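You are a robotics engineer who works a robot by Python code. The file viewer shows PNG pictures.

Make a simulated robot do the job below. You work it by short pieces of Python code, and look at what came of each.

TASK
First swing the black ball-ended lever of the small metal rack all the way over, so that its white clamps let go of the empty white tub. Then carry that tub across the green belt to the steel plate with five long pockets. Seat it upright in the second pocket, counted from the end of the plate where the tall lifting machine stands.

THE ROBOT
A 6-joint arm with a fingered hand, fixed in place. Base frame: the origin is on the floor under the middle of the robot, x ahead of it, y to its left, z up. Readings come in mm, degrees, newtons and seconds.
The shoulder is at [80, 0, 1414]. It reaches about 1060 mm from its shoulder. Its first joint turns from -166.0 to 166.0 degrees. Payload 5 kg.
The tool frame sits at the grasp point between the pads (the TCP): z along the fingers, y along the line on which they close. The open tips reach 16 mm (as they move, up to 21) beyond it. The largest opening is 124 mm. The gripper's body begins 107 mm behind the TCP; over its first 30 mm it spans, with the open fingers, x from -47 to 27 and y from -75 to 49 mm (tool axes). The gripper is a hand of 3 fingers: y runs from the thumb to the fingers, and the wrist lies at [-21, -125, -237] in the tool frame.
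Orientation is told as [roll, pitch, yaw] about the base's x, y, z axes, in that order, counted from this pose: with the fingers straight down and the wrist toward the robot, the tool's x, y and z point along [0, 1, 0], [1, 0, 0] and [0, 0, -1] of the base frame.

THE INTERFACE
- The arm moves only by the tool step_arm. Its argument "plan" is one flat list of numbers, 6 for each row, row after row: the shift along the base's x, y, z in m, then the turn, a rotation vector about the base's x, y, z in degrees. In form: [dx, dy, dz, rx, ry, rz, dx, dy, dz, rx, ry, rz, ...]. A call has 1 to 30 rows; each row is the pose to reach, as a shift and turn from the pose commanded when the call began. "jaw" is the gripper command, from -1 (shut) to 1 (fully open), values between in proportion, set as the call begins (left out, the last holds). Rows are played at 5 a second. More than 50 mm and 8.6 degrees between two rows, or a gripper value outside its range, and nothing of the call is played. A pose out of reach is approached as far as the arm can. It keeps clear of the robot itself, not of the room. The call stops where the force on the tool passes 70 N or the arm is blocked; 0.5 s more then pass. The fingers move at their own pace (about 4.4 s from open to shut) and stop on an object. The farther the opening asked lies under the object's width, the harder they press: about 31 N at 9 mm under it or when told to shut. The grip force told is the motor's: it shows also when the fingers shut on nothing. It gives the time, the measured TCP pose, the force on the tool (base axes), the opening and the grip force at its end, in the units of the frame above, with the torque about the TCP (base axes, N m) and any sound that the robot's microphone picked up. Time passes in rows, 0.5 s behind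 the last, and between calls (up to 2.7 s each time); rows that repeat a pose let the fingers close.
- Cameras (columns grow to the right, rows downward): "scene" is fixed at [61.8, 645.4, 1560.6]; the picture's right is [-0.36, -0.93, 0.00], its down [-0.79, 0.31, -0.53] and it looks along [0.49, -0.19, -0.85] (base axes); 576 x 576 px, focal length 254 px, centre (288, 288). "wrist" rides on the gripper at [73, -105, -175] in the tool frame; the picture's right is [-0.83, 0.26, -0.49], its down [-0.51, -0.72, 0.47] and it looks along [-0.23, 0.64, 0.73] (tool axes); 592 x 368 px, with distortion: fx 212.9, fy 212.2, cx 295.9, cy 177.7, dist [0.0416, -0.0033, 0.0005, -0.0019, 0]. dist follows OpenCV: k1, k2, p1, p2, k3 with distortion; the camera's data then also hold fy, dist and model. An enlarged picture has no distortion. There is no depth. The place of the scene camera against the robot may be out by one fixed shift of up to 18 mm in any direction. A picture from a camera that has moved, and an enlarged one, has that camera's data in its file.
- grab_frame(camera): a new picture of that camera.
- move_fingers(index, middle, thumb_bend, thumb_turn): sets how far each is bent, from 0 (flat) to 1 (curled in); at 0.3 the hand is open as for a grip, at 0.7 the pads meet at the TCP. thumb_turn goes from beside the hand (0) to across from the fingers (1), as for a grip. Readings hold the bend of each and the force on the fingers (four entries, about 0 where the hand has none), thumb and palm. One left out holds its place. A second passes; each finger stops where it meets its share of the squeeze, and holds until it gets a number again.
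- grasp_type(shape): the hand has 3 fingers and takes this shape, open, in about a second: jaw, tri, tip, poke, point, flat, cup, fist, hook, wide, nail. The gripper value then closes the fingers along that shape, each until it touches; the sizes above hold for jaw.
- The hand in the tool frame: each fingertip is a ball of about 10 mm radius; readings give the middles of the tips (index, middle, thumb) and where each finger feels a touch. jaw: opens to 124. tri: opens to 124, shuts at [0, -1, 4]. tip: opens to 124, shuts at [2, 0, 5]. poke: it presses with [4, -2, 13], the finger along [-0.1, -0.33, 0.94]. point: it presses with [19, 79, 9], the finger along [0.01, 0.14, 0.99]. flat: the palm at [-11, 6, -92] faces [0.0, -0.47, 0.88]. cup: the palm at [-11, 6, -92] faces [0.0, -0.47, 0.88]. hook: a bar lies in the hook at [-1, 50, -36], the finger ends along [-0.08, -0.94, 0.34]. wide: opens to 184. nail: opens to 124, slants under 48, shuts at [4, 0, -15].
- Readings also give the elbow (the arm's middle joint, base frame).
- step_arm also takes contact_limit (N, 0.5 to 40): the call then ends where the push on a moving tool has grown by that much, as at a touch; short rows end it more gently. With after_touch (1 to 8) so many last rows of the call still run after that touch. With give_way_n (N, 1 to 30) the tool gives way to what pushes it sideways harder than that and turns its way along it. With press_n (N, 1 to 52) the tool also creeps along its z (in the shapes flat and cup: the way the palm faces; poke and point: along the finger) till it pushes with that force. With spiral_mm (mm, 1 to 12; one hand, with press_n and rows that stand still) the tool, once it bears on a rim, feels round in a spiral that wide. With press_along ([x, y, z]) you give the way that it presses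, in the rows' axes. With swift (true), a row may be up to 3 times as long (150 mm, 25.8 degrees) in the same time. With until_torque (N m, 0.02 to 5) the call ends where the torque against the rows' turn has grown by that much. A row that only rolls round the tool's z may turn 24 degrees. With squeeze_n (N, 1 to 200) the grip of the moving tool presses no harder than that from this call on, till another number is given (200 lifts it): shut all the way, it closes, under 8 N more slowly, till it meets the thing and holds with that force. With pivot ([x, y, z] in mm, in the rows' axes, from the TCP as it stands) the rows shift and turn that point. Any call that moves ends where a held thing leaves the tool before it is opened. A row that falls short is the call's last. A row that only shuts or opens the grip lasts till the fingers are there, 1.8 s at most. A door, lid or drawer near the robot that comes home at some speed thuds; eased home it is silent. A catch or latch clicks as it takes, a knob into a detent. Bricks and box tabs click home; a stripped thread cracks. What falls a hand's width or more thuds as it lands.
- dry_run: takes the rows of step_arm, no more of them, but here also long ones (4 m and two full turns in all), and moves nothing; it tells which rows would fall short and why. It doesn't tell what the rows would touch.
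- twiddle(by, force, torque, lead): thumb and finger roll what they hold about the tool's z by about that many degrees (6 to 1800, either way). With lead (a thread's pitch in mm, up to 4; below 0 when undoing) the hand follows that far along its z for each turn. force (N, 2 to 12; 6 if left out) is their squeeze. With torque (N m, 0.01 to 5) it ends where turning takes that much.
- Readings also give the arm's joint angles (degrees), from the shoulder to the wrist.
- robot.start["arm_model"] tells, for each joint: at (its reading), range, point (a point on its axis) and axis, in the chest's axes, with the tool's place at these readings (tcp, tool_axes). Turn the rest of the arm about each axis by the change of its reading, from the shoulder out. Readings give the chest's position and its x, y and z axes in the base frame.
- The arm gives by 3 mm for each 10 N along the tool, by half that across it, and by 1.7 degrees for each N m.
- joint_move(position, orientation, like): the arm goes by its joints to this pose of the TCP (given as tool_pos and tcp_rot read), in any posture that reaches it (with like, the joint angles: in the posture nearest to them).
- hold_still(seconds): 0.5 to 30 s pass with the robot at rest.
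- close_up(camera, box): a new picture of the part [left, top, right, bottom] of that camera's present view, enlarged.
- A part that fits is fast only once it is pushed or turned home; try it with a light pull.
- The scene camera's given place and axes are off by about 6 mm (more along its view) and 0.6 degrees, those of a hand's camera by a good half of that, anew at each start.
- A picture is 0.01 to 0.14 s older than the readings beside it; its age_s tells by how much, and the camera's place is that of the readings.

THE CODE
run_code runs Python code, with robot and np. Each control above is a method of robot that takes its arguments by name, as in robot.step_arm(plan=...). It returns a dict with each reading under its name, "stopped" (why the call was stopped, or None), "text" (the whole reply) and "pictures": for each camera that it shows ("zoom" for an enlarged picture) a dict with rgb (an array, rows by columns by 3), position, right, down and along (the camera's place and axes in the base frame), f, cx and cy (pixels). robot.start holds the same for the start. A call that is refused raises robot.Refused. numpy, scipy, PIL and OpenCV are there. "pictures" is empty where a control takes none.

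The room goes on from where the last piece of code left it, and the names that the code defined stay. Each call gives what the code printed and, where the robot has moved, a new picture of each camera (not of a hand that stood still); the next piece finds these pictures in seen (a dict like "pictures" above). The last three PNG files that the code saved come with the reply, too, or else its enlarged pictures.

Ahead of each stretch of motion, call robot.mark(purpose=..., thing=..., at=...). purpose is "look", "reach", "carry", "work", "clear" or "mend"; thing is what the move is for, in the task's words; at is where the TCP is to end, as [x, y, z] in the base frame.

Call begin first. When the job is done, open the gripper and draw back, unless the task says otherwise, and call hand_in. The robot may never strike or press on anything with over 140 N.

Request:
begin()

```text
The code runs in /workdir/runs/start0.
clock: 0.0
tool_pos: [121.3, 735.0, 1121.5]
tcp_rot: [0.0, -0.1, 0.0]
contact_force: [0.0, -1.1, 0.4]
torque: [0.02, 0.0, 0.06]
gripper_width: 123.5
grasp_force: 0.0
shape: jaw
bend: [0.3, 0.3, 0.3, 0.97]
finger forces: [0.0, 0.0, 0.0, 0.0, 0.0, 0.2]
fingertips: [[8.9, 71.1, 3.9], [-15.5, 72.4, 4.9], [-0.6, -71.9, 2.4]]
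joint angles: [-96.6, 58.0, 0.0, 59.2, -41.4, -115.2, 77.7]
elbow: [40.7, 368.8, 1226.1]
chest position: [-0.7, -0.6, 1414.5]
chest axes: [[1.0, -0.0002, 0.0], [0.0002, 1.0, -0.0001], [0.0, 0.0001, 1.0]]
at 0 s; pictures: scene, wrist
```

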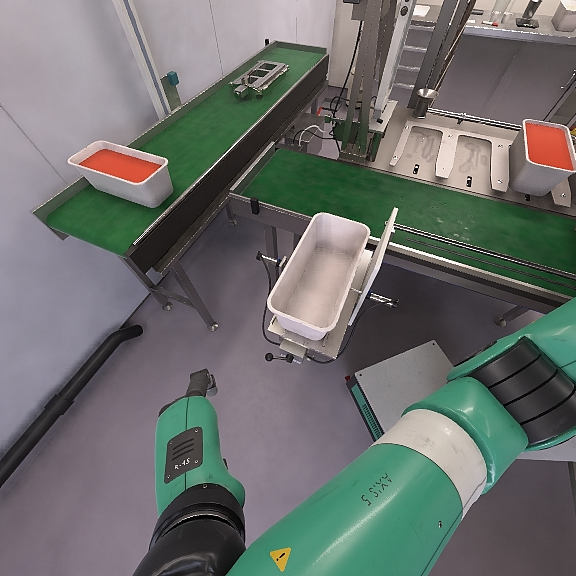

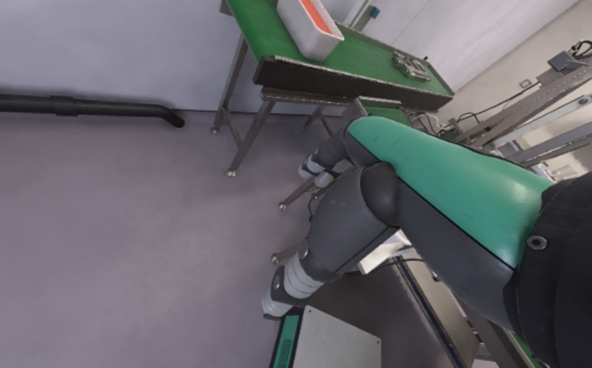

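```python
from PIL import Image
print(robot.start.keys())
print(robot.start['arm_model'])
for k,p in robot.start['pictures'].items():
    print(k,{a:b for a,b in p.items() if a!='rgb'})
z1=robot.close_up(camera='scene',box=[240,190,420,370])
z2=robot.close_up(camera='scene',box=[245,290,341,386])
z3=robot.close_up(camera='scene',box=[376,70,576,270])
print(z1['text'])
```

```text
dict_keys(['stopped', 'text', 'clock', 'tool_pos', 'tcp_rot', 'contact_force', 'torque', 'gripper_width', 'grasp_force', 'shape', 'bend', 'finger forces', 'fingertips', 'joint angles', 'elbow', 'chest position', 'chest axes', 'pictures', 'arm_model'])
{'at': [-96.64, 57.99, 0.0, 59.16, -41.41, -115.17, 77.7], 'range': [[-164.0, 164.0], [-66.0, 124.0], [0.0, 0.0], [2.0, 147.0], [-164.0, 164.0], [-115.0, 55.0], [-172.0, 172.0]], 'point': [[80.1, -0.1, 106.9], [80.0, -0.1, 0.2], [67.8, 104.7, -65.8], [36.9, 370.3, -186.1], [22.7, 492.3, -167.6], [-3.1, 713.5, -53.4], [39.1, 713.6, -109.3]], 'axis': [[0.0, 0.0001, -1.0], [0.9933, 0.1157, 0.0], [0.0, 0.0, 0.0], [0.9933, 0.1157, 0.0], [-0.1029, 0.8838, 0.4565], [0.7799, -0.2131, 0.5885], [0.6025, 0.0012, -0.7981]], 'slides': [False, False, False, False, False, False, False], 'tcp': [121.9, 735.2, -290.8], 'tool_axes': [[-0.0007, 1.0, 0.001], [1.0, 0.0007, 0.0009], [0.0009, 0.001, -1.0]]}
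scene {'position': array([  61.8,  645.4, 1560.6]), 'right': array([-0.3639, -0.9315,  0.    ]), 'down': array([-0.7914,  0.3091, -0.5274]), 'along': array([ 0.4913, -0.1919, -0.8496]), 'f': 254.5, 'cx': 288.0, 'cy': 288.0, 'age_s': 0.083}
wrist {'position': array([  15.7,  809. , 1296.3]), 'right': array([ 0.2604, -0.8307,  0.492 ]), 'down': array([-0.7211, -0.5062, -0.4731]), 'along': array([ 0.6421, -0.2315, -0.7308]), 'f': 212.9, 'cx': 295.9, 'cy': 177.7, 'fy': 212.2, 'dist': array([ 0.0416, -0.0033,  0.0005, -0.0019,  0.    ]), 'model': 'radial', 'age_s': 0.067}
3.20 times; it has an f, cx and cy of its own
at 0 s; pictures: 002_zoom.png, 003_zoom.png, 004_zoom.png
```

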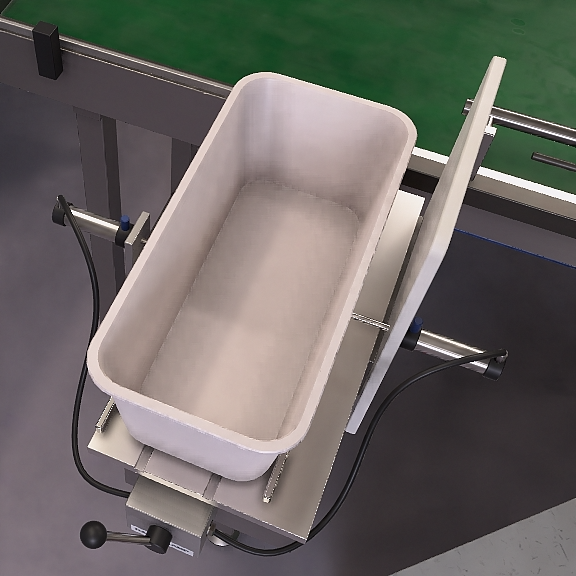

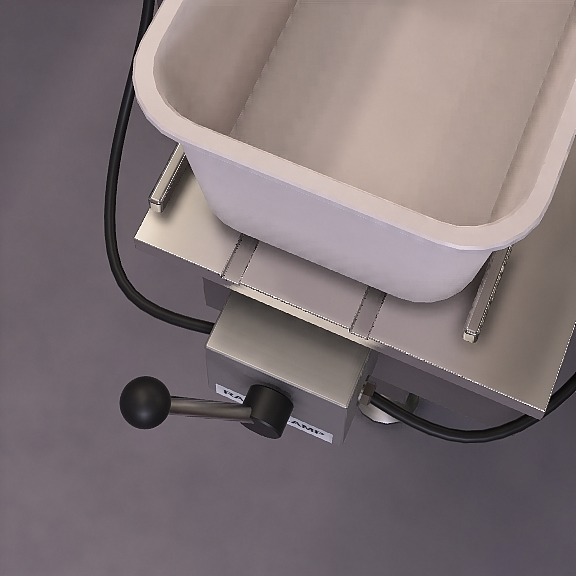

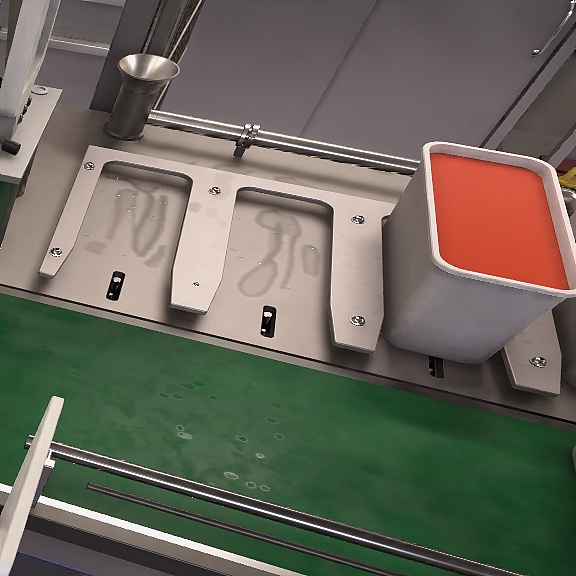

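```python
import cv2
from scipy.spatial.transform import Rotation as Rot
np.set_printoptions(precision=1,suppress=True)
S0=robot.start['pictures']['scene']; W0=robot.start['pictures']['wrist']
def ray(p,u,v):
    if 'dist' in p and p['dist'] is not None:
        K=np.array([[p['f'],0,p['cx']],[0,p.get('fy',p['f']),p['cy']],[0,0,1.]])
        x,y=cv2.undistortPoints(np.array([[[u,v]]],float),K,np.array(p['dist'],float))[0,0]
    else:
        x=(u-p['cx'])/p['f']; y=(v-p['cy'])/p.get('fy',p['f'])
    d=np.array(p['along'])+x*np.array(p['right'])+y*np.array(p['down'])
    return np.array(p['position'],float),d/np.linalg.norm(d)
def onz(p,u,v,z):
    o,d=ray(p,u,v); return o+d*(z-o[2])/d[2]
def tri(*obs):
    A=np.zeros((3,3));b=np.zeros(3);rs=[ray(*o) for o in obs]
    for o,d in rs:
        M=np.eye(3)-np.outer(d,d);A+=M;b+=M@o
    X=np.linalg.solve(A,b)
    return X,[round(float(np.linalg.norm(np.cross(X-o,d))),1) for o,d in rs]
def proj(p,X):
    X=np.atleast_2d(np.array(X,float))-np.array(p['position'])
    x=X@np.array(p['right']);y=X@np.array(p['down']);z=X@np.array(p['along'])
    x=x/z;y=y/z
    if 'dist' in p and p['dist'] is not None:
        k1,k2,p1,p2,k3=p['dist'];r2=x*x+y*y;f=1+k1*r2+k2*r2**2+k3*r2**3
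        x,y=x*f+2*p1*x*y+p2*(r2+2*x*x),y*f+p1*(r2+2*y*y)+2*p2*x*y
    return np.c_[p['cx']+p['f']*x,p['cy']+p.get('fy',p['f'])*y]
def zoom(cam,box):
    return robot.close_up(camera=cam,box=box)['pictures']['zoom']
def save(p,name,s=1):
    im=Image.fromarray(np.asarray(p['rgb']).astype(np.uint8))
    if s!=1: im=im.resize((int(im.width*s),int(im.height*s)),Image.LANCZOS)
    im.save(name)
Z1,Z2,Z3=[z['pictures']['zoom'] for z in (z1,z2,z3)]
print({a:b for a,b in Z1.items() if a!='rgb'})
save(S0,'s0.png',2); save(W0,'w0.png',2)
WZ=zoom('wrist',[240,0,470,143]); save(WZ,'wz.png',2)
print({a:b for a,b in WZ.items() if a!='rgb'})
```

```text
{'position': array([  61.8,  645.4, 1560.6]), 'right': array([-0.4, -0.9,  0. ]), 'down': array([-0.8,  0.3, -0.5]), 'along': array([ 0.5, -0.2, -0.8]), 'f': 814.3, 'cx': 153.6, 'cy': 313.6, 'age_s': 0.083}
{'position': array([  15.7,  809. , 1296.3]), 'right': array([ 0.3, -0.8,  0.5]), 'down': array([-0.7, -0.5, -0.5]), 'along': array([ 0.6, -0.2, -0.7]), 'f': 557.7, 'cx': 145.5, 'cy': 458.5, 'age_s': 0.067}
at 0 s; pictures: s0.png, w0.png, wz.png
```

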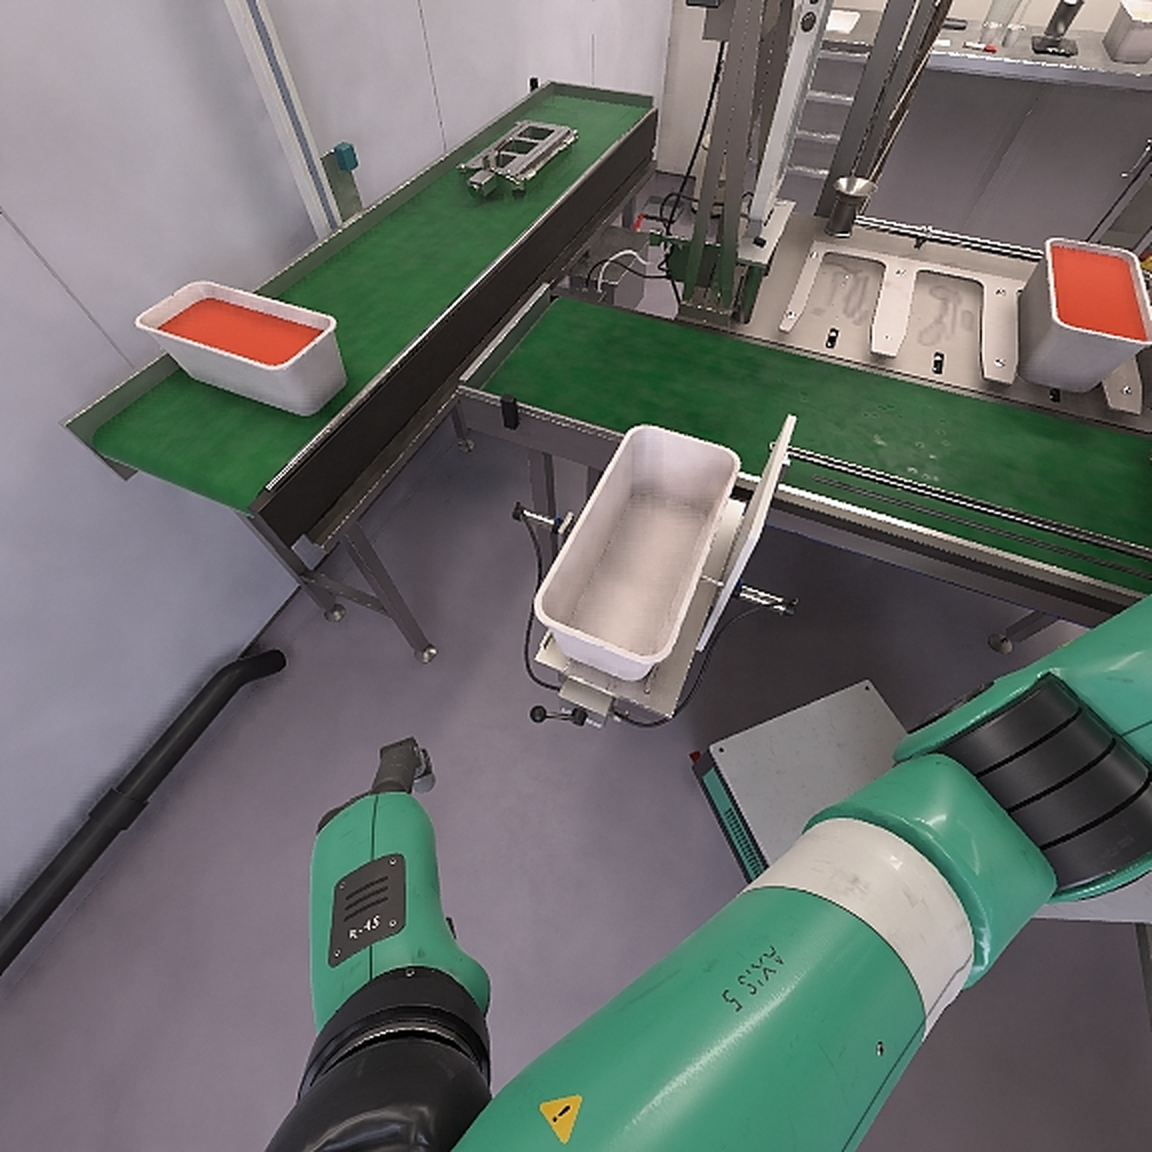

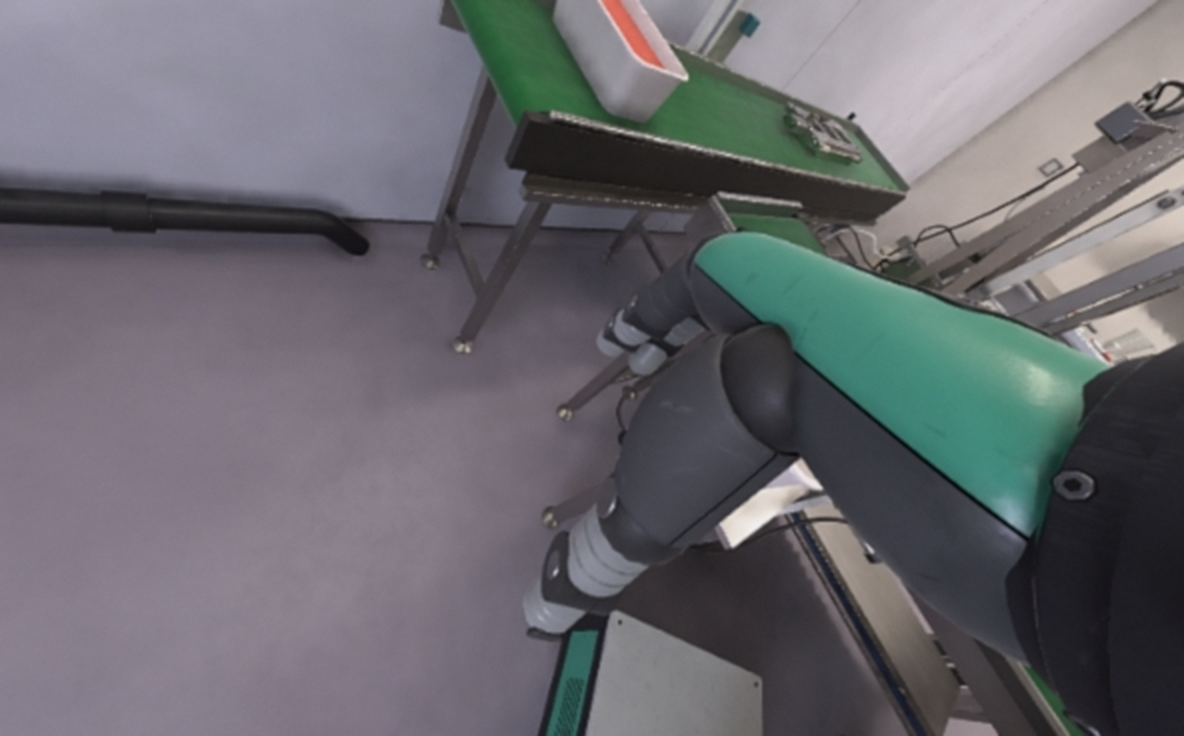

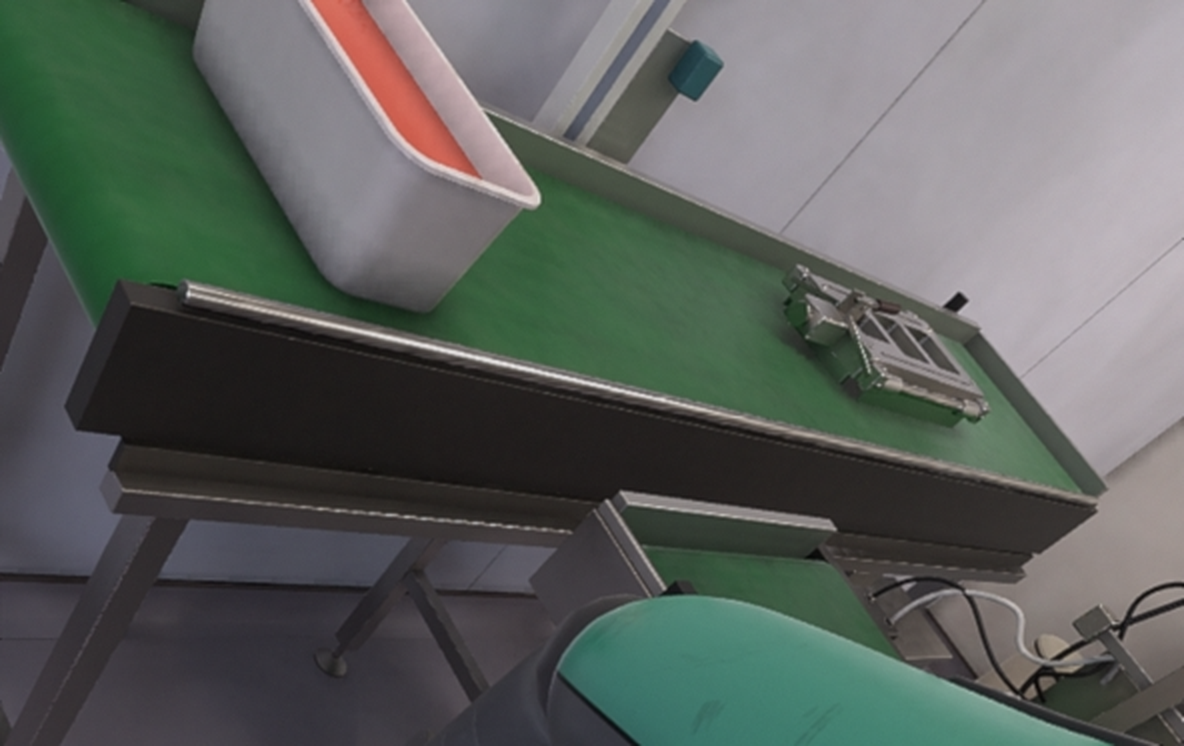

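```python
Z4=zoom('scene',[210,125,306,221]); save(Z4,'a.png',1)
WZ2=zoom('wrist',[330,200,450,300]); save(WZ2,'b.png',2)
print(WZ2['rgb'].shape)
print('foot',tri((S0,426/2,654/2),(W0,463/2,346/2)))
print('foot',tri((S0,335/2,612/2),(W0,429/2,262/2)))
print('beltend',tri((S0,462/2,378/2),(WZ,620/2,493/2)))
print('beltend far',tri((S0,546/2,287/2),(WZ,832/2,522/2)))
print('belt far',tri((S0,552/2,298/2),(WZ,830/2,560/2)))
print('base screw',tri((S0,721/2,749/2),(W0,620/2,622/2)),tri((S0,867/2,687/2),(W0,756/2,685/2)))
Z5=zoom('scene',[300,0,480,180]); save(Z5,'c.png',2)
```

```text
(373, 592, 3)
foot (array([805.7, 848.6, 111.7]), [1.0, 1.0])
foot (array([1115.1, 1113.8,   21.4]), [2.0, 2.0])
beltend (array([942.6, 542.8, 916.9]), [1.1, 1.1])
beltend far (array([1178.6,  287.2,  925. ]), [4.8, 4.8])
belt far (array([1148.7,  277.2,  910.1]), [2.4, 2.4])
base screw (array([209.8, 235.9, 354.4]), [9.5, 9.5]) (array([ 214.7, -192. ,  325.4]), [11.8, 11.8])
at 0 s; pictures: a.png, b.png, c.png
```

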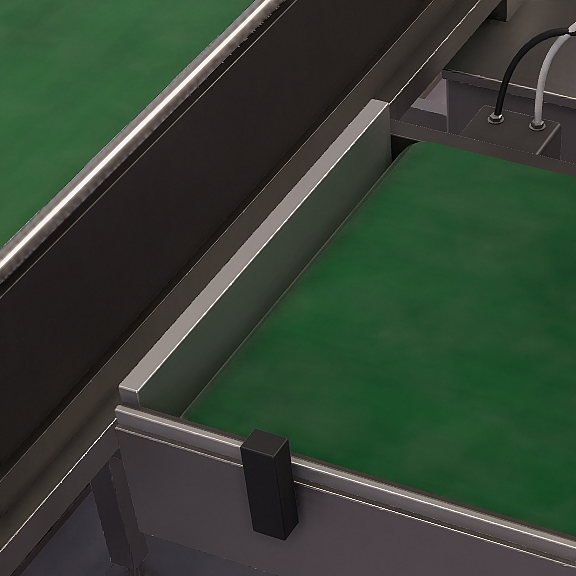

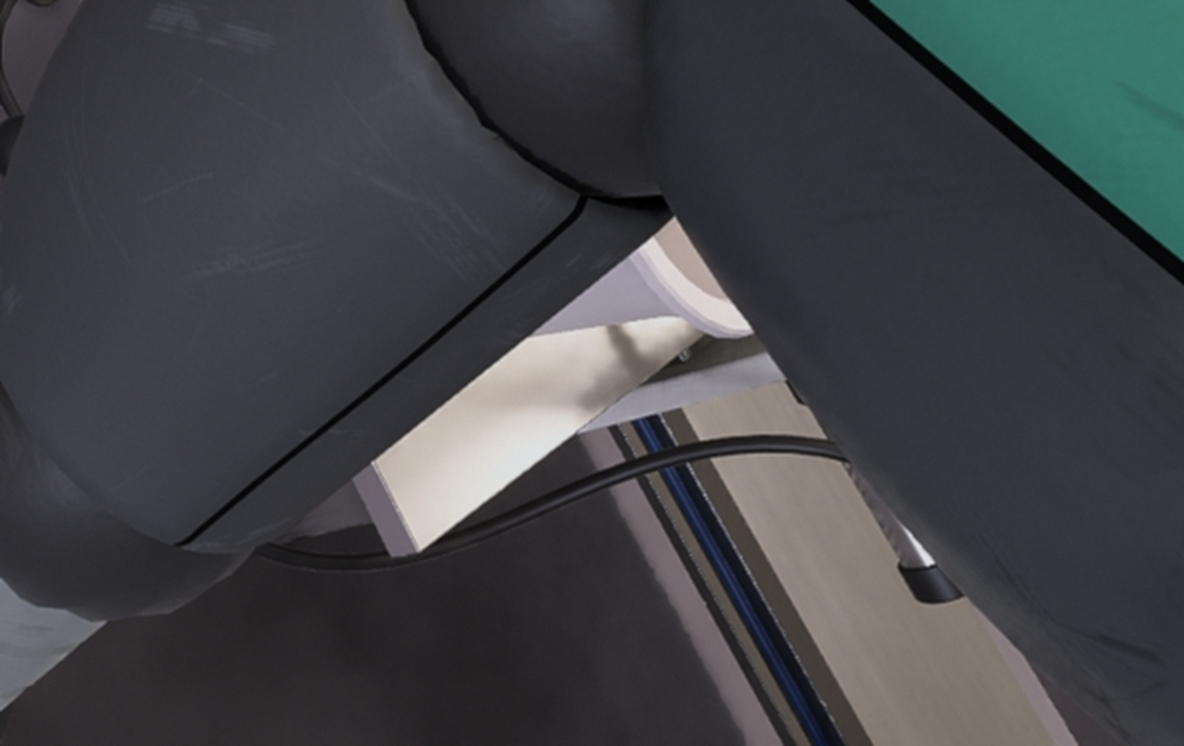

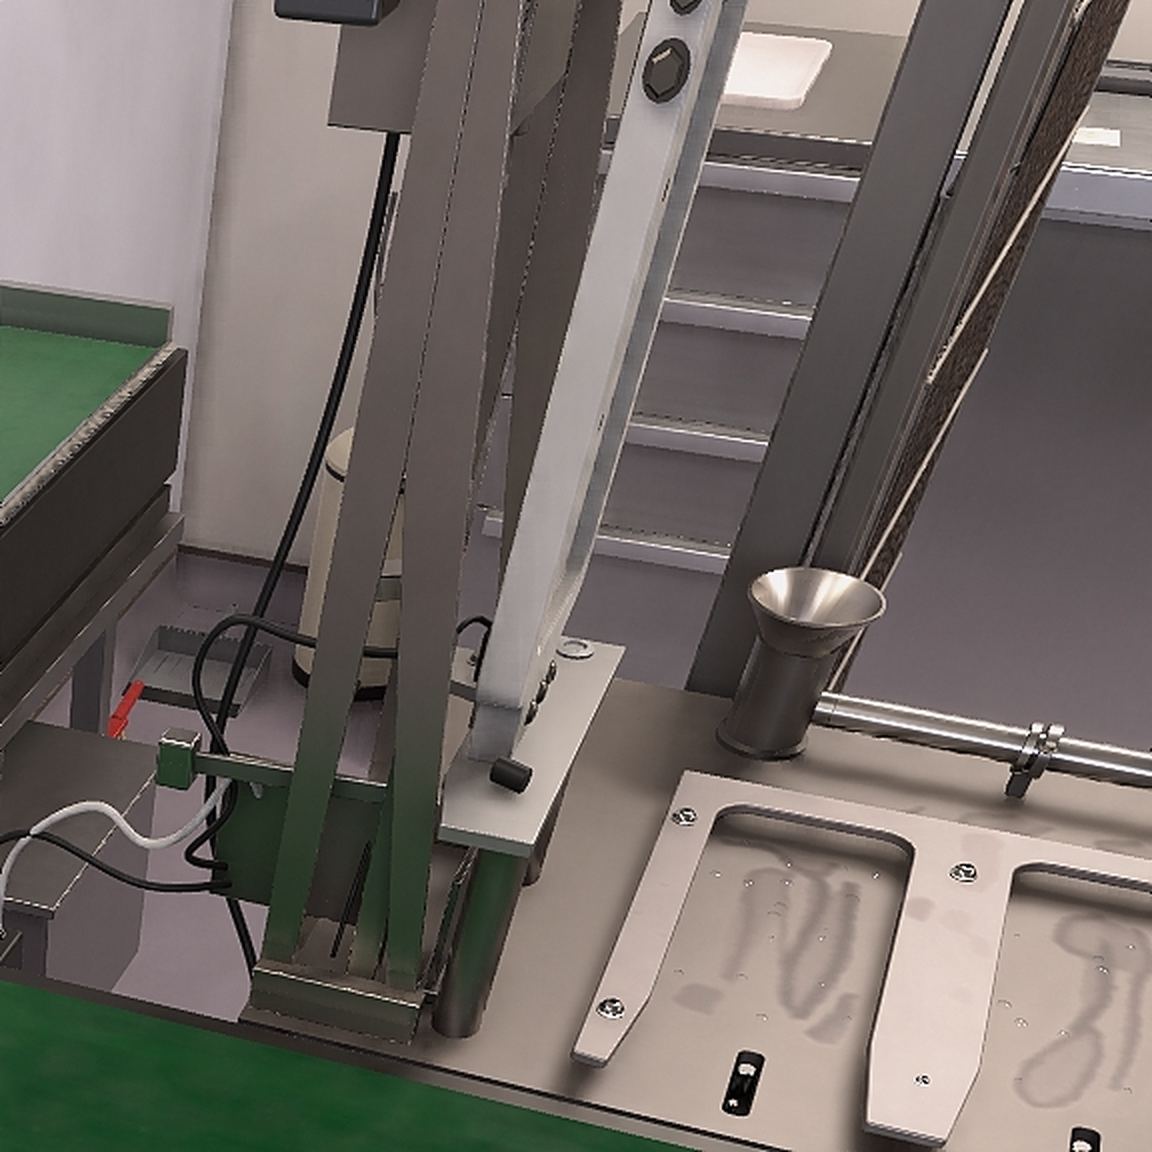

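```python
print('rack corner',tri((Z2,545,412),(WZ2,418/2,550/2)))
print('cyl end',tri((Z1,494,367),(WZ2,930/2,585/2)))
print('belt end near',tri((Z4,119,387),(WZ,620/2,492/2)))
print('belt end far',tri((Z4,372,99),(WZ,830/2,519/2)))
for z in (850,880,910):
    print('z',z)
    for n,p,u,v in [('rack c1',Z2,545,412),('rack c2',Z2,135,239),('rack c3',Z1,424,197),('ball',Z2,145,402),('hub',Z2,265,415),
       ('p2 bl',Z3,238,186),('p2 br',Z3,334,202),('p2 fl',Z3,207,311),('p2 fr',Z3,335,342),('p2 ml',Z3,222,276),('p2 mr',Z3,331,305),('slot',Z3,269,321),('slot1',Z3,116,286),('slot3',Z3,436,360)]:
        print(' ',n,onz(p,u,v,z))
for z in (980,1010,1040):
    print(z,[onz(Z1,u,v,z) for u,v in [(78,380),(290,462),(423,118),(242,64)]])
def ortho(p,z,x0,x1,y0,y1,s=1.):
    xs=np.arange(x1,x0,-1/s);ys=np.arange(y1,y0,-1/s)
    Y,X=np.meshgrid(ys,xs)
    uv=proj(p,np.c_[X.ravel(),Y.ravel(),np.full(X.size,z)]).reshape(X.shape+(2,)).astype(np.float32)
    im=cv2.remap(np.asarray(p['rgb']).astype(np.uint8),uv[...,0],uv[...,1],cv2.INTER_CUBIC)
    return im
im=ortho(S0,880,0,1300,-700,900,0.7).copy()
for x in range(0,1300,100):
    cv2.line(im,(0,int((1300-x)*.7)),(im.shape[1],int((1300-x)*.7)),(255,255,0),1);cv2.putText(im,str(x),(2,int((1300-x)*.7)-2),0,.4,(255,0,0))
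for y in range(-700,900,100):
    cv2.line(im,(int((900-y)*.7),0),(int((900-y)*.7),im.shape[0]),(255,255,0),1);cv2.putText(im,str(y),(int((900-y)*.7),12),0,.4,(255,0,0))
Image.fromarray(im).save('o.png')
```

```text
rack corner (array([194.9, 472.8, 938.9]), [7.0, 7.0])
cyl end (array([265.6, 262.3, 952.8]), [6.8, 6.8])
belt end near (array([932.2, 547.7, 922.6]), [0.3, 0.3])
belt end far (array([1206.3,  280.8,  918.2]), [2.9, 2.9])
z 850
  rack c1 [206.7 444.8 850. ]
  rack c2 [358.2 595.3 850. ]
  rack c3 [505.9 144.7 850. ]
  ball [279.2 617.4 850. ]
  hub [253.  567.2 850. ]
  p2 bl [1029.9 -694.8  850. ]
  p2 br [ 924.5 -817.2  850. ]
  p2 fl [ 753.2 -395.6  850. ]
  p2 fr [ 622.1 -524.6  850. ]
  p2 ml [ 818.5 -479.9  850. ]
  p2 mr [ 694.6 -587.2  850. ]
  slot [ 698.2 -468.   850. ]
  slot1 [ 858.7 -302.9  850. ]
  slot3 [ 535.8 -632.2  850. ]
z 880
  rack c1 [200.6 453.3 880. ]
  rack c2 [345.7 597.4 880. ]
  rack c3 [487.2 165.8 880. ]
  ball [270.  618.6 880. ]
  hub [244.9 570.5 880. ]
  p2 bl [ 989.1 -638.3  880. ]
  p2 br [ 888.  -755.5  880. ]
  p2 fl [ 724.  -351.7  880. ]
  p2 fr [ 598.5 -475.2  880. ]
  p2 ml [ 786.6 -432.4  880. ]
  p2 mr [ 667.9 -535.2  880. ]
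  slot [ 671.4 -421.   880. ]
  slot1 [ 825.1 -262.9  880. ]
  slot3 [ 515.8 -578.3  880. ]
z 910
  rack c1 [194.5 461.8 910. ]
  rack c2 [333.2 599.5 910. ]
  rack c3 [468.4 186.9 910. ]
  ball [260.8 619.7 910. ]
  hub [236.9 573.8 910. ]
  p2 bl [ 948.2 -581.7  910. ]
  p2 br [ 851.6 -693.7  910. ]
  p2 fl [ 694.8 -307.7  910. ]
  p2 fr [ 574.8 -425.9  910. ]
  p2 ml [ 754.6 -384.9  910. ]
  p2 mr [ 641.1 -483.1  910. ]
  slot [ 644.5 -374.   910. ]
  slot1 [ 791.4 -222.8  910. ]
  slot3 [ 495.8 -524.3  910. ]
980 [array([361.4, 593.2, 980. ]), array([237.5, 466.4, 980. ]), array([512.4, 184.1, 980. ]), array([647.8, 318.1, 980. ])]
1010 [array([ 345.9,  595.9, 1010. ]), array([ 228.4,  475.6, 1010. ]), array([ 489.1,  208. , 1010. ]), array([ 617.6,  335. , 1010. ])]
1040 [array([ 330.4,  598.6, 1040. ]), array([ 219.3,  484.9, 1040. ]), array([ 465.8,  231.8, 1040. ]), array([ 587.3,  352. , 1040. ])]
at 0 s; pictures: o.png
```

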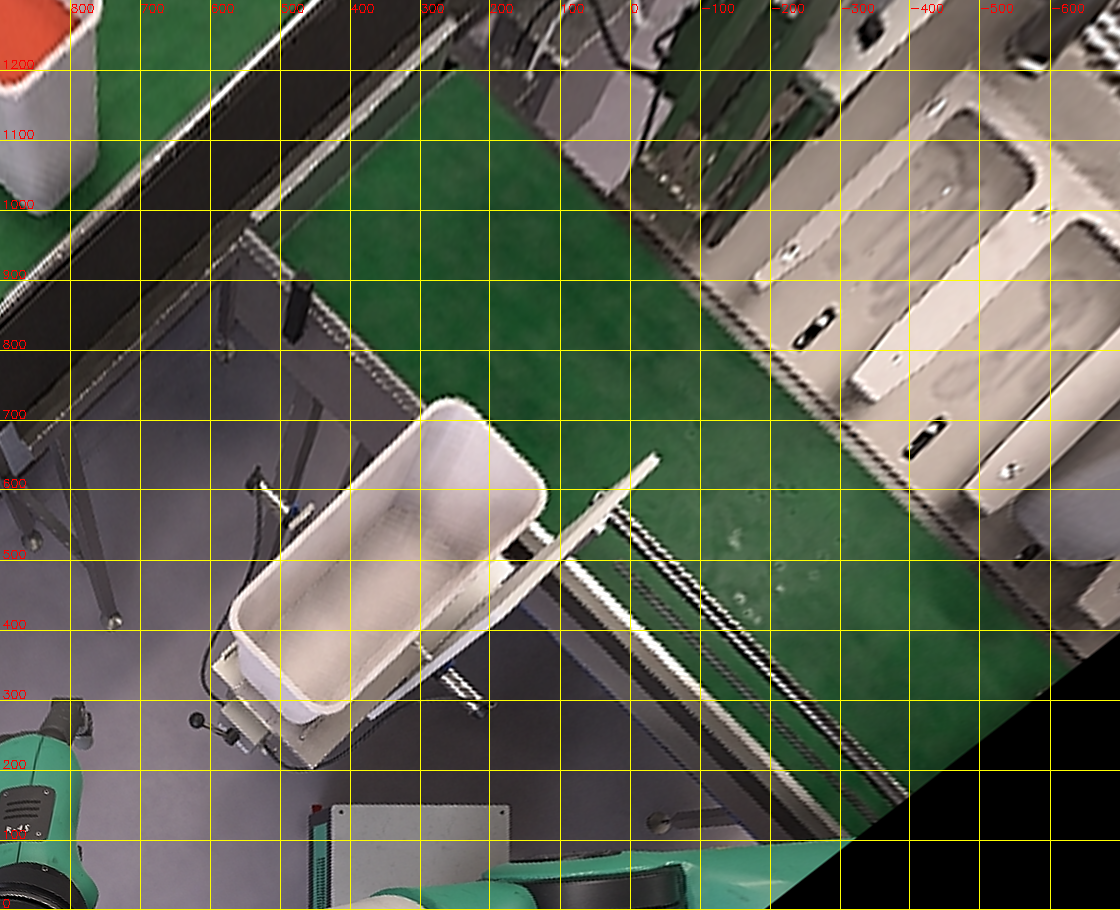

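```python
Z6=zoom('scene',[260,332,312,384]); save(Z6,'a.png',2)
Z7=zoom('scene',[325,240,421,336]); save(Z7,'b.png',2)
WZ3=zoom('wrist',[260,170,360,270]); save(WZ3,'c.png',2)
print(proj(W0,[onz(Z2,145,402,z) for z in (850,900,950,1000)]))
```

```text
[[299.1 224.3]
 [307.6 222.8]
 [318.  221. ]
 [330.7 218.9]]
at 0 s; pictures: a.png, b.png, c.png
```

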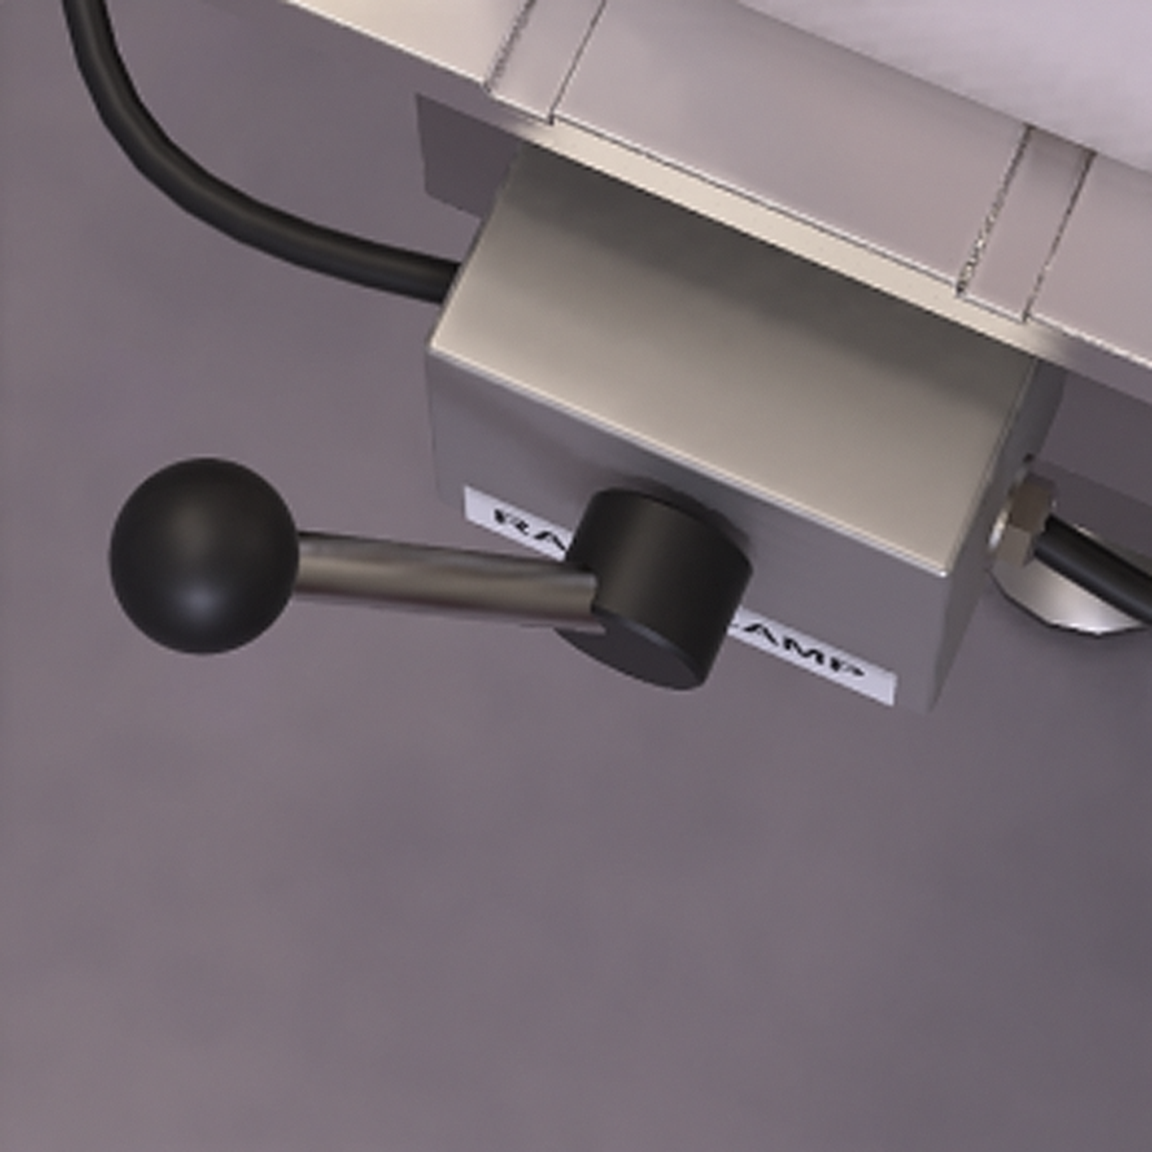

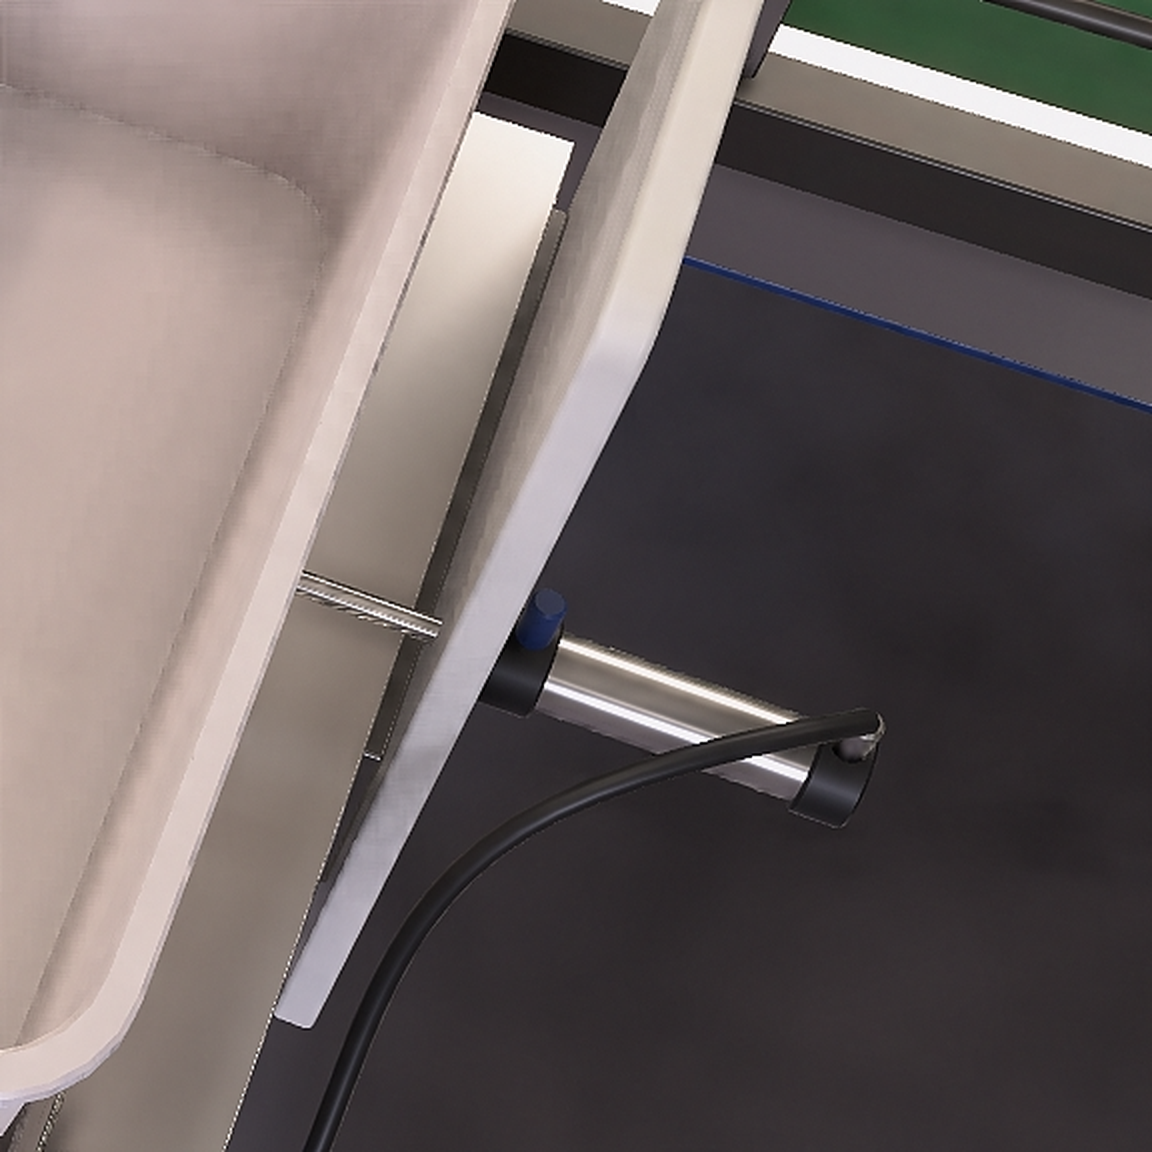

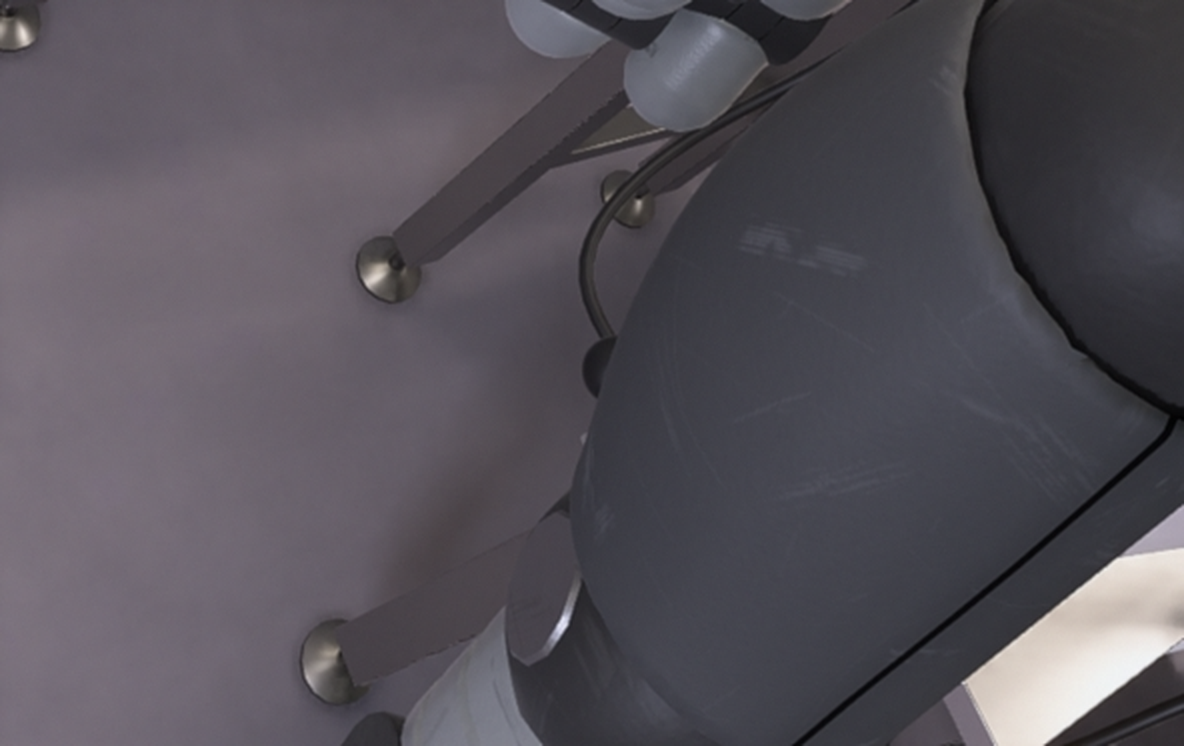

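```python
U=np.array([1,-1,0])/np.sqrt(2);V=np.array([1,1,0])/np.sqrt(2);Zv=np.array([0,0,1.])
def uvz(X): X=np.array(X);return np.array([X@U,X@V,X[2]])
def xyz(u,v,z): return u*U+v*V+z*Zv
b,r=tri((Z6,205/2,556/2),(WZ3,617/2,370/2));print(b,r,uvz(b))
print('ball d',190/2/Z6['f']*((b-S0['position'])@S0['along']))
for z in (910,930):
    print(z,'rack',[uvz(onz(*a,z)) for a in [(Z2,545,412),(Z2,135,239),(Z1,424,197)]])
for z in (890,910):
    print(z,'box',[uvz(onz(*a,z)) for a in [(Z6,432/2,347/2),(Z6,945/2,573/2)]])
for z in (860,880):
    print(z,'hubface',[uvz(onz(*a,z)) for a in [(Z6,628/2,648/2)]])
for z in (1040,1060,1080):
    print(z,'rim',[uvz(onz(Z1,u,v,z)) for u,v in [(160,215),(190,424),(360,290),(330,87)]])
R0=np.array([[0,1,0],[1,0,0],[0,0,-1.]]).T
def Rof(rpy): return Rot.from_euler('xyz',rpy,degrees=True).as_matrix()@R0
def rpyof(R): return Rot.from_matrix(R@R0.T).as_euler('xyz',degrees=True)
def rv(ax,deg): return Rot.from_rotvec(np.array(ax)/np.linalg.norm(ax)*np.radians(deg)).as_matrix()
cmdP=np.array(robot.start['tool_pos'],float);cmdR=Rof(robot.start['tcp_rot'])
def rows(poses):
    out=[]
    for P,R in poses:
        out+=list((np.array(P)-cmdP)/1000)+list(Rot.from_matrix(R@cmdR.T).as_rotvec(degrees=True))
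    return [float(x) for x in out]
def line(P0,Ra,P1,Rb,n,ease=False):
    w=Rot.from_matrix(Rb@Ra.T).as_rotvec()
    ts=np.arange(1,n+1)/n
    if ease: ts=ts*ts*(3-2*ts)
    return [(P0+(P1-P0)*t,Rot.from_rotvec(w*t).as_matrix()@Ra) for t in ts]
def Rlean(l,yaw=45): return rv(V,-l)@rv(Zv,yaw)@R0
print(Rlean(20)[:,2]@U, rpyof(Rlean(20)))
for P,R in [(xyz(-300,615,1030),Rlean(20)),(xyz(-262,615,920),Rlean(20)),(xyz(-262,520,920),Rlean(20)),(xyz(-30,570,1040),Rlean(30)),(xyz(880,180,1030),Rlean(30)),(xyz(880,180,1030),Rlean(20)),(xyz(880,180,1030),Rlean(40))]:
    print(P,robot.dry_run(plan=rows([(P,R)]))['text'])
```

```text
[256.2 622.2 931.9] [2.8, 2.8] [-258.8  621.1  931.9]
ball d 21.373240799996704
910 rack [array([-189.,  464.,  910.]), array([-188.3,  659.5,  910. ]), array([199. , 463.4, 910. ])]
930 rack [array([-195.9,  465.1,  930. ]), array([-195.2,  654.6,  930. ]), array([180.2, 464.5, 930. ])]
890 box [array([-214.8,  611.9,  890. ]), array([-215.4,  544.1,  890. ])]
910 box [array([-220.7,  608.6,  910. ]), array([-221.3,  542.8,  910. ])]
860 hubface [array([-231. ,  578.6,  860. ])]
880 hubface [array([-236.2,  576.4,  880. ])]
1040 rim [array([ -28.1,  662.9, 1040. ]), array([-189.1,  570.4, 1040. ]), array([ -33.7,  493.5, 1040. ]), array([ 170. ,  580.2, 1040. ])]
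1060 rim [array([ -42.8,  656.7, 1060. ]), array([-197.7,  567.7, 1060. ]), array([ -48.2,  493.7, 1060. ]), array([ 147.6,  577.1, 1060. ])]
1080 rim [array([ -57.6,  650.4, 1080. ]), array([-206.3,  565. , 1080. ]), array([ -62.8,  494. , 1080. ]), array([ 125.2,  574. , 1080. ])]
0.34202014332566866 [-20.   0.  45.]
[ 222.7  647.  1030. ] every row is in reach
fingertips at the last pose, as now bent (base frame): [[268.0, 702.0, 1024.0], [286.0, 686.0, 1032.0], [173.0, 596.0, 1029.0]]
[249.6 620.1 920. ] every row is in reach
fingertips at the last pose, as now bent (base frame): [[295.0, 676.0, 914.0], [313.0, 659.0, 922.0], [200.0, 569.0, 919.0]]
[182.4 553.  920. ] every row is in reach
fingertips at the last pose, as now bent (base frame): [[228.0, 608.0, 914.0], [246.0, 592.0, 922.0], [133.0, 502.0, 919.0]]
[ 381.8  424.3 1040. ] would fall short: row 1 (row 1: joint 5 at its end (1 is at the shoulder); short by 408.0 mm and 53.0 degrees; another posture of the arm reaches the last pose)
fingertips at the last pose, as now bent (base frame): [[428.0, 479.0, 1033.0], [445.0, 464.0, 1045.0], [332.0, 373.0, 1040.0]]
[ 749.5 -495.  1030. ] would fall short: row 1 (row 1: joint 5 at its end (1 is at the shoulder); short by 1383.0 mm and 54.0 degrees; another posture of the arm reaches the last pose)
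fingertips at the last pose, as now bent (base frame): [[796.0, -440.0, 1023.0], [813.0, -455.0, 1035.0], [700.0, -546.0, 1030.0]]
[ 749.5 -495.  1030. ] would fall short: row 1 (row 1: joint 5 at its end (1 is at the shoulder); short by 1382.0 mm and 49.0 degrees; another posture of the arm reaches the last pose)
fingertips at the last pose, as now bent (base frame): [[795.0, -440.0, 1024.0], [813.0, -456.0, 1032.0], [700.0, -546.0, 1029.0]]
[ 749.5 -495.  1030. ] would fall short: row 1 (row 1: joint 5 at its end (1 is at the shoulder); short by 1383.0 mm and 59.0 degrees; another posture of the arm reaches the last pose)
fingertips at the last pose, as now bent (base frame): [[797.0, -441.0, 1022.0], [812.0, -455.0, 1038.0], [700.0, -547.0, 1030.0]]
at 0 s; pictures: scene, wrist
```

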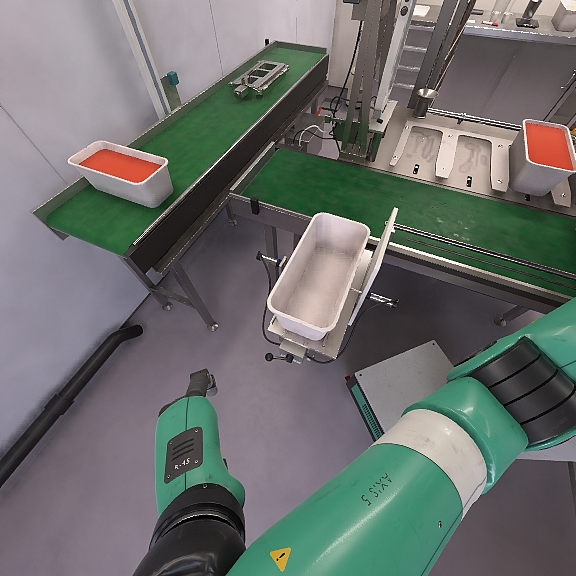

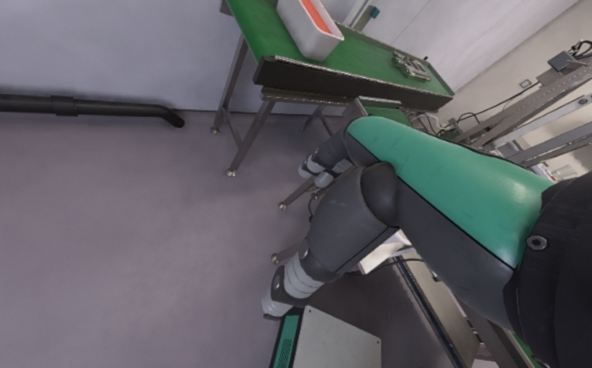

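```python
from scipy.optimize import least_squares
AM=robot.start['arm_model'];CH=np.array(robot.start['chest position'])
q0=np.array(AM['at']);RG=np.array(AM['range']);J=[0,1,3,4,5,6]
def fk(q,allp=False):
    R=np.eye(3);t=np.zeros(3);pts=[]
    for i in J:
        p=np.array(AM['point'][i]);Ri=rv(AM['axis'][i],q[i]-q0[i])
        pts.append(R@p+t+CH)
        t=R@(p-Ri@p)+t;R=R@Ri
    P=R@np.array(AM['tcp'])+t+CH;Rt=R@np.array(AM['tool_axes']).T
    return (P,Rt,pts) if allp else (P,Rt)
def ik(P,R,qs):
    def f(x):
        q=np.zeros(7);q[J]=x;p,r=fk(q)
        return np.r_[p-P,300*Rot.from_matrix(r@R.T).as_rotvec()]
    s=least_squares(f,np.array(qs)[J],method='lm');q=np.zeros(7);q[J]=s.x
    return q,np.linalg.norm(s.fun)
def ikall(P,R):
    az=-np.degrees(np.arctan2(P[1],P[0]-80));out=[]
    for a in (-120,-60,0,60,120):
      for b in (-80,40):
        for c in (-90,90):
            q,e=ik(P,R,[az,55,0,60,a,b,c]);q=(q+180)%360-180
            if e<1 and not any(np.abs(q-o).max()<1 for o in out) and q[3]>0: out.append(q)
    return out
print(fk(q0,True))
for n,P in [('lever',xyz(-262,615,920)),('lever2',xyz(-262,530,920)),('tub',xyz(-30,575,1030)),('tubup',xyz(-30,575,1150)),('pocket',xyz(880,180,1010))]:
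    for l in (0,20,40):
        print(n,l,[q for q in ikall(P,Rlean(l)) if q[5]<60])
```

```text
(array([ 121.2,  734.6, 1123.7]), array([[-0.,  1.,  0.],
       [ 1.,  0.,  0.],
       [ 0.,  0., -1.]]), [array([  79.4,   -0.7, 1521.4]), array([  79.3,   -0.7, 1414.7]), array([  36.2,  369.7, 1228.4]), array([  22. ,  491.7, 1246.9]), array([  -3.8,  712.9, 1361.1]), array([  38.4,  713. , 1305.2])])
lever 0 [array([-79.4,  19.6,   0. ,  95.5, -20. , -83.7,  30.9]), array([ 100.6, -108.3,    0. ,   95.5,   47.9,  -27.3,  164.2])]
lever 20 [array([-86.1,  26.1,   0. ,  84.2, -37. , -90.3,  27.4])]
lever 40 [array([-91.3,  33.1,   0. ,  67.2, -52.3, -93.8,  25.5])]
lever2 0 [array([-85.4,  10.9,   0. , 107.9, -22.9, -89.1,  34.6])]
lever2 20 [array([-92.4,  17.9,   0. ,  96.9, -39.3, -97.3,  29.2])]
lever2 40 [array([ -97.5,   24.6,    0. ,   81.2,  -53.8, -101.8,   24.8])]
tub 0 [array([ -54.4,   12.3,    0. ,  126.3,   -5.8, -101.9,    6.3])]
tub 20 [array([ -65.5,   14. ,    0. ,  122.4,  -28.6, -102.7,   -1.2])]
tub 40 [array([ -74.5,   14.6,    0. ,  114.7,  -49. , -100.2,   -6.7])]
tubup 0 [array([ -54.4,   26.9,    0. ,  130.7,   -6.6, -120.8,    4.1])]
tubup 20 [array([ -65.5,   27.6,    0. ,  126.9,  -32.1, -118.5,  -11. ])]
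tubup 40 [array([ -74.5,   26.1,    0. ,  120.6,  -52.9, -111.3,  -20.8])]
pocket 0 []
pocket 20 [array([  45. ,   65.5,    0. ,   24.7,   38.7,  -74.3, -102.2])]
pocket 40 [array([  45.1,   45. ,    0. ,   60. ,   39.8,  -70.3, -105.8])]
at 0 s; pictures: none, as the robot has not moved
```

```python
LOG=[]
def go(poses,**kw):
    global cmdP,cmdR
    r=robot.step_arm(plan=rows(poses),**kw)
    if r['stopped'] is None: cmdP,cmdR=np.array(poses[-1][0],float),poses[-1][1]
    else: cmdP,cmdR=np.array(r['tool_pos'],float),Rof(r['tcp_rot'])
    LOG.append(r);print(r['text']);print('uvz',uvz(r['tool_pos']),'cmd',uvz(cmdP),'F',uvz(r['contact_force']))
    return r
RL=Rlean(20)
Ppre=b-85*RL[:,2]
robot.mark(purpose='reach',thing='black ball-ended lever',at=[float(x) for x in b])
r=go(line(cmdP,cmdR,Ppre,RL,10,True),jaw=-0.2)
W1=robot.grab_frame(camera='wrist')['pictures']['wrist'];S1=robot.grab_frame(camera='scene')['pictures']['scene']
save(W1,'a.png',2)
c=proj(W1,b)[0];print(c)
W1a=zoom('wrist',[170,215,370,340]);save(W1a,'b.png',2)
```

```text
clock: 2.5
tool_pos: [235.3, 643.1, 1012.0]
tcp_rot: [-20.0, 0.1, 44.8]
contact_force: [0.4, -0.1, 0.2]
torque: [-0.01, -0.03, -0.02]
gripper_width: 49.2
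grasp_force: 0.1
shape: jaw
bend: [0.54, 0.54, 0.54, 1.0]
finger forces: [0.1, 0.0, 0.0, 0.0, 0.1, 0.0]
fingertips: [[7.4, 34.2, 5.0], [-14.6, 34.9, 5.1], [0.3, -35.3, 2.9]]
joint angles: [-87.7, 33.5, 0.0, 87.1, -38.1, -99.5, 22.4]
elbow: [92.2, 261.7, 1089.2]
joints allow a turn about the tool's z of: [50.0, -140.0]
chest position: [-0.6, -0.6, 1414.5]
chest axes: [[1.0, -0.0002, 0.0], [0.0002, 1.0, 0.0], [0.0, 0.0, 1.0]]
uvz [-288.4  621.1 1012. ] cmd [-287.8  621.1 1011.7] F [0.4 0.2 0.2]
[265.5 242.6]
at 2 s; pictures: scene, wrist, a.png, b.png
```

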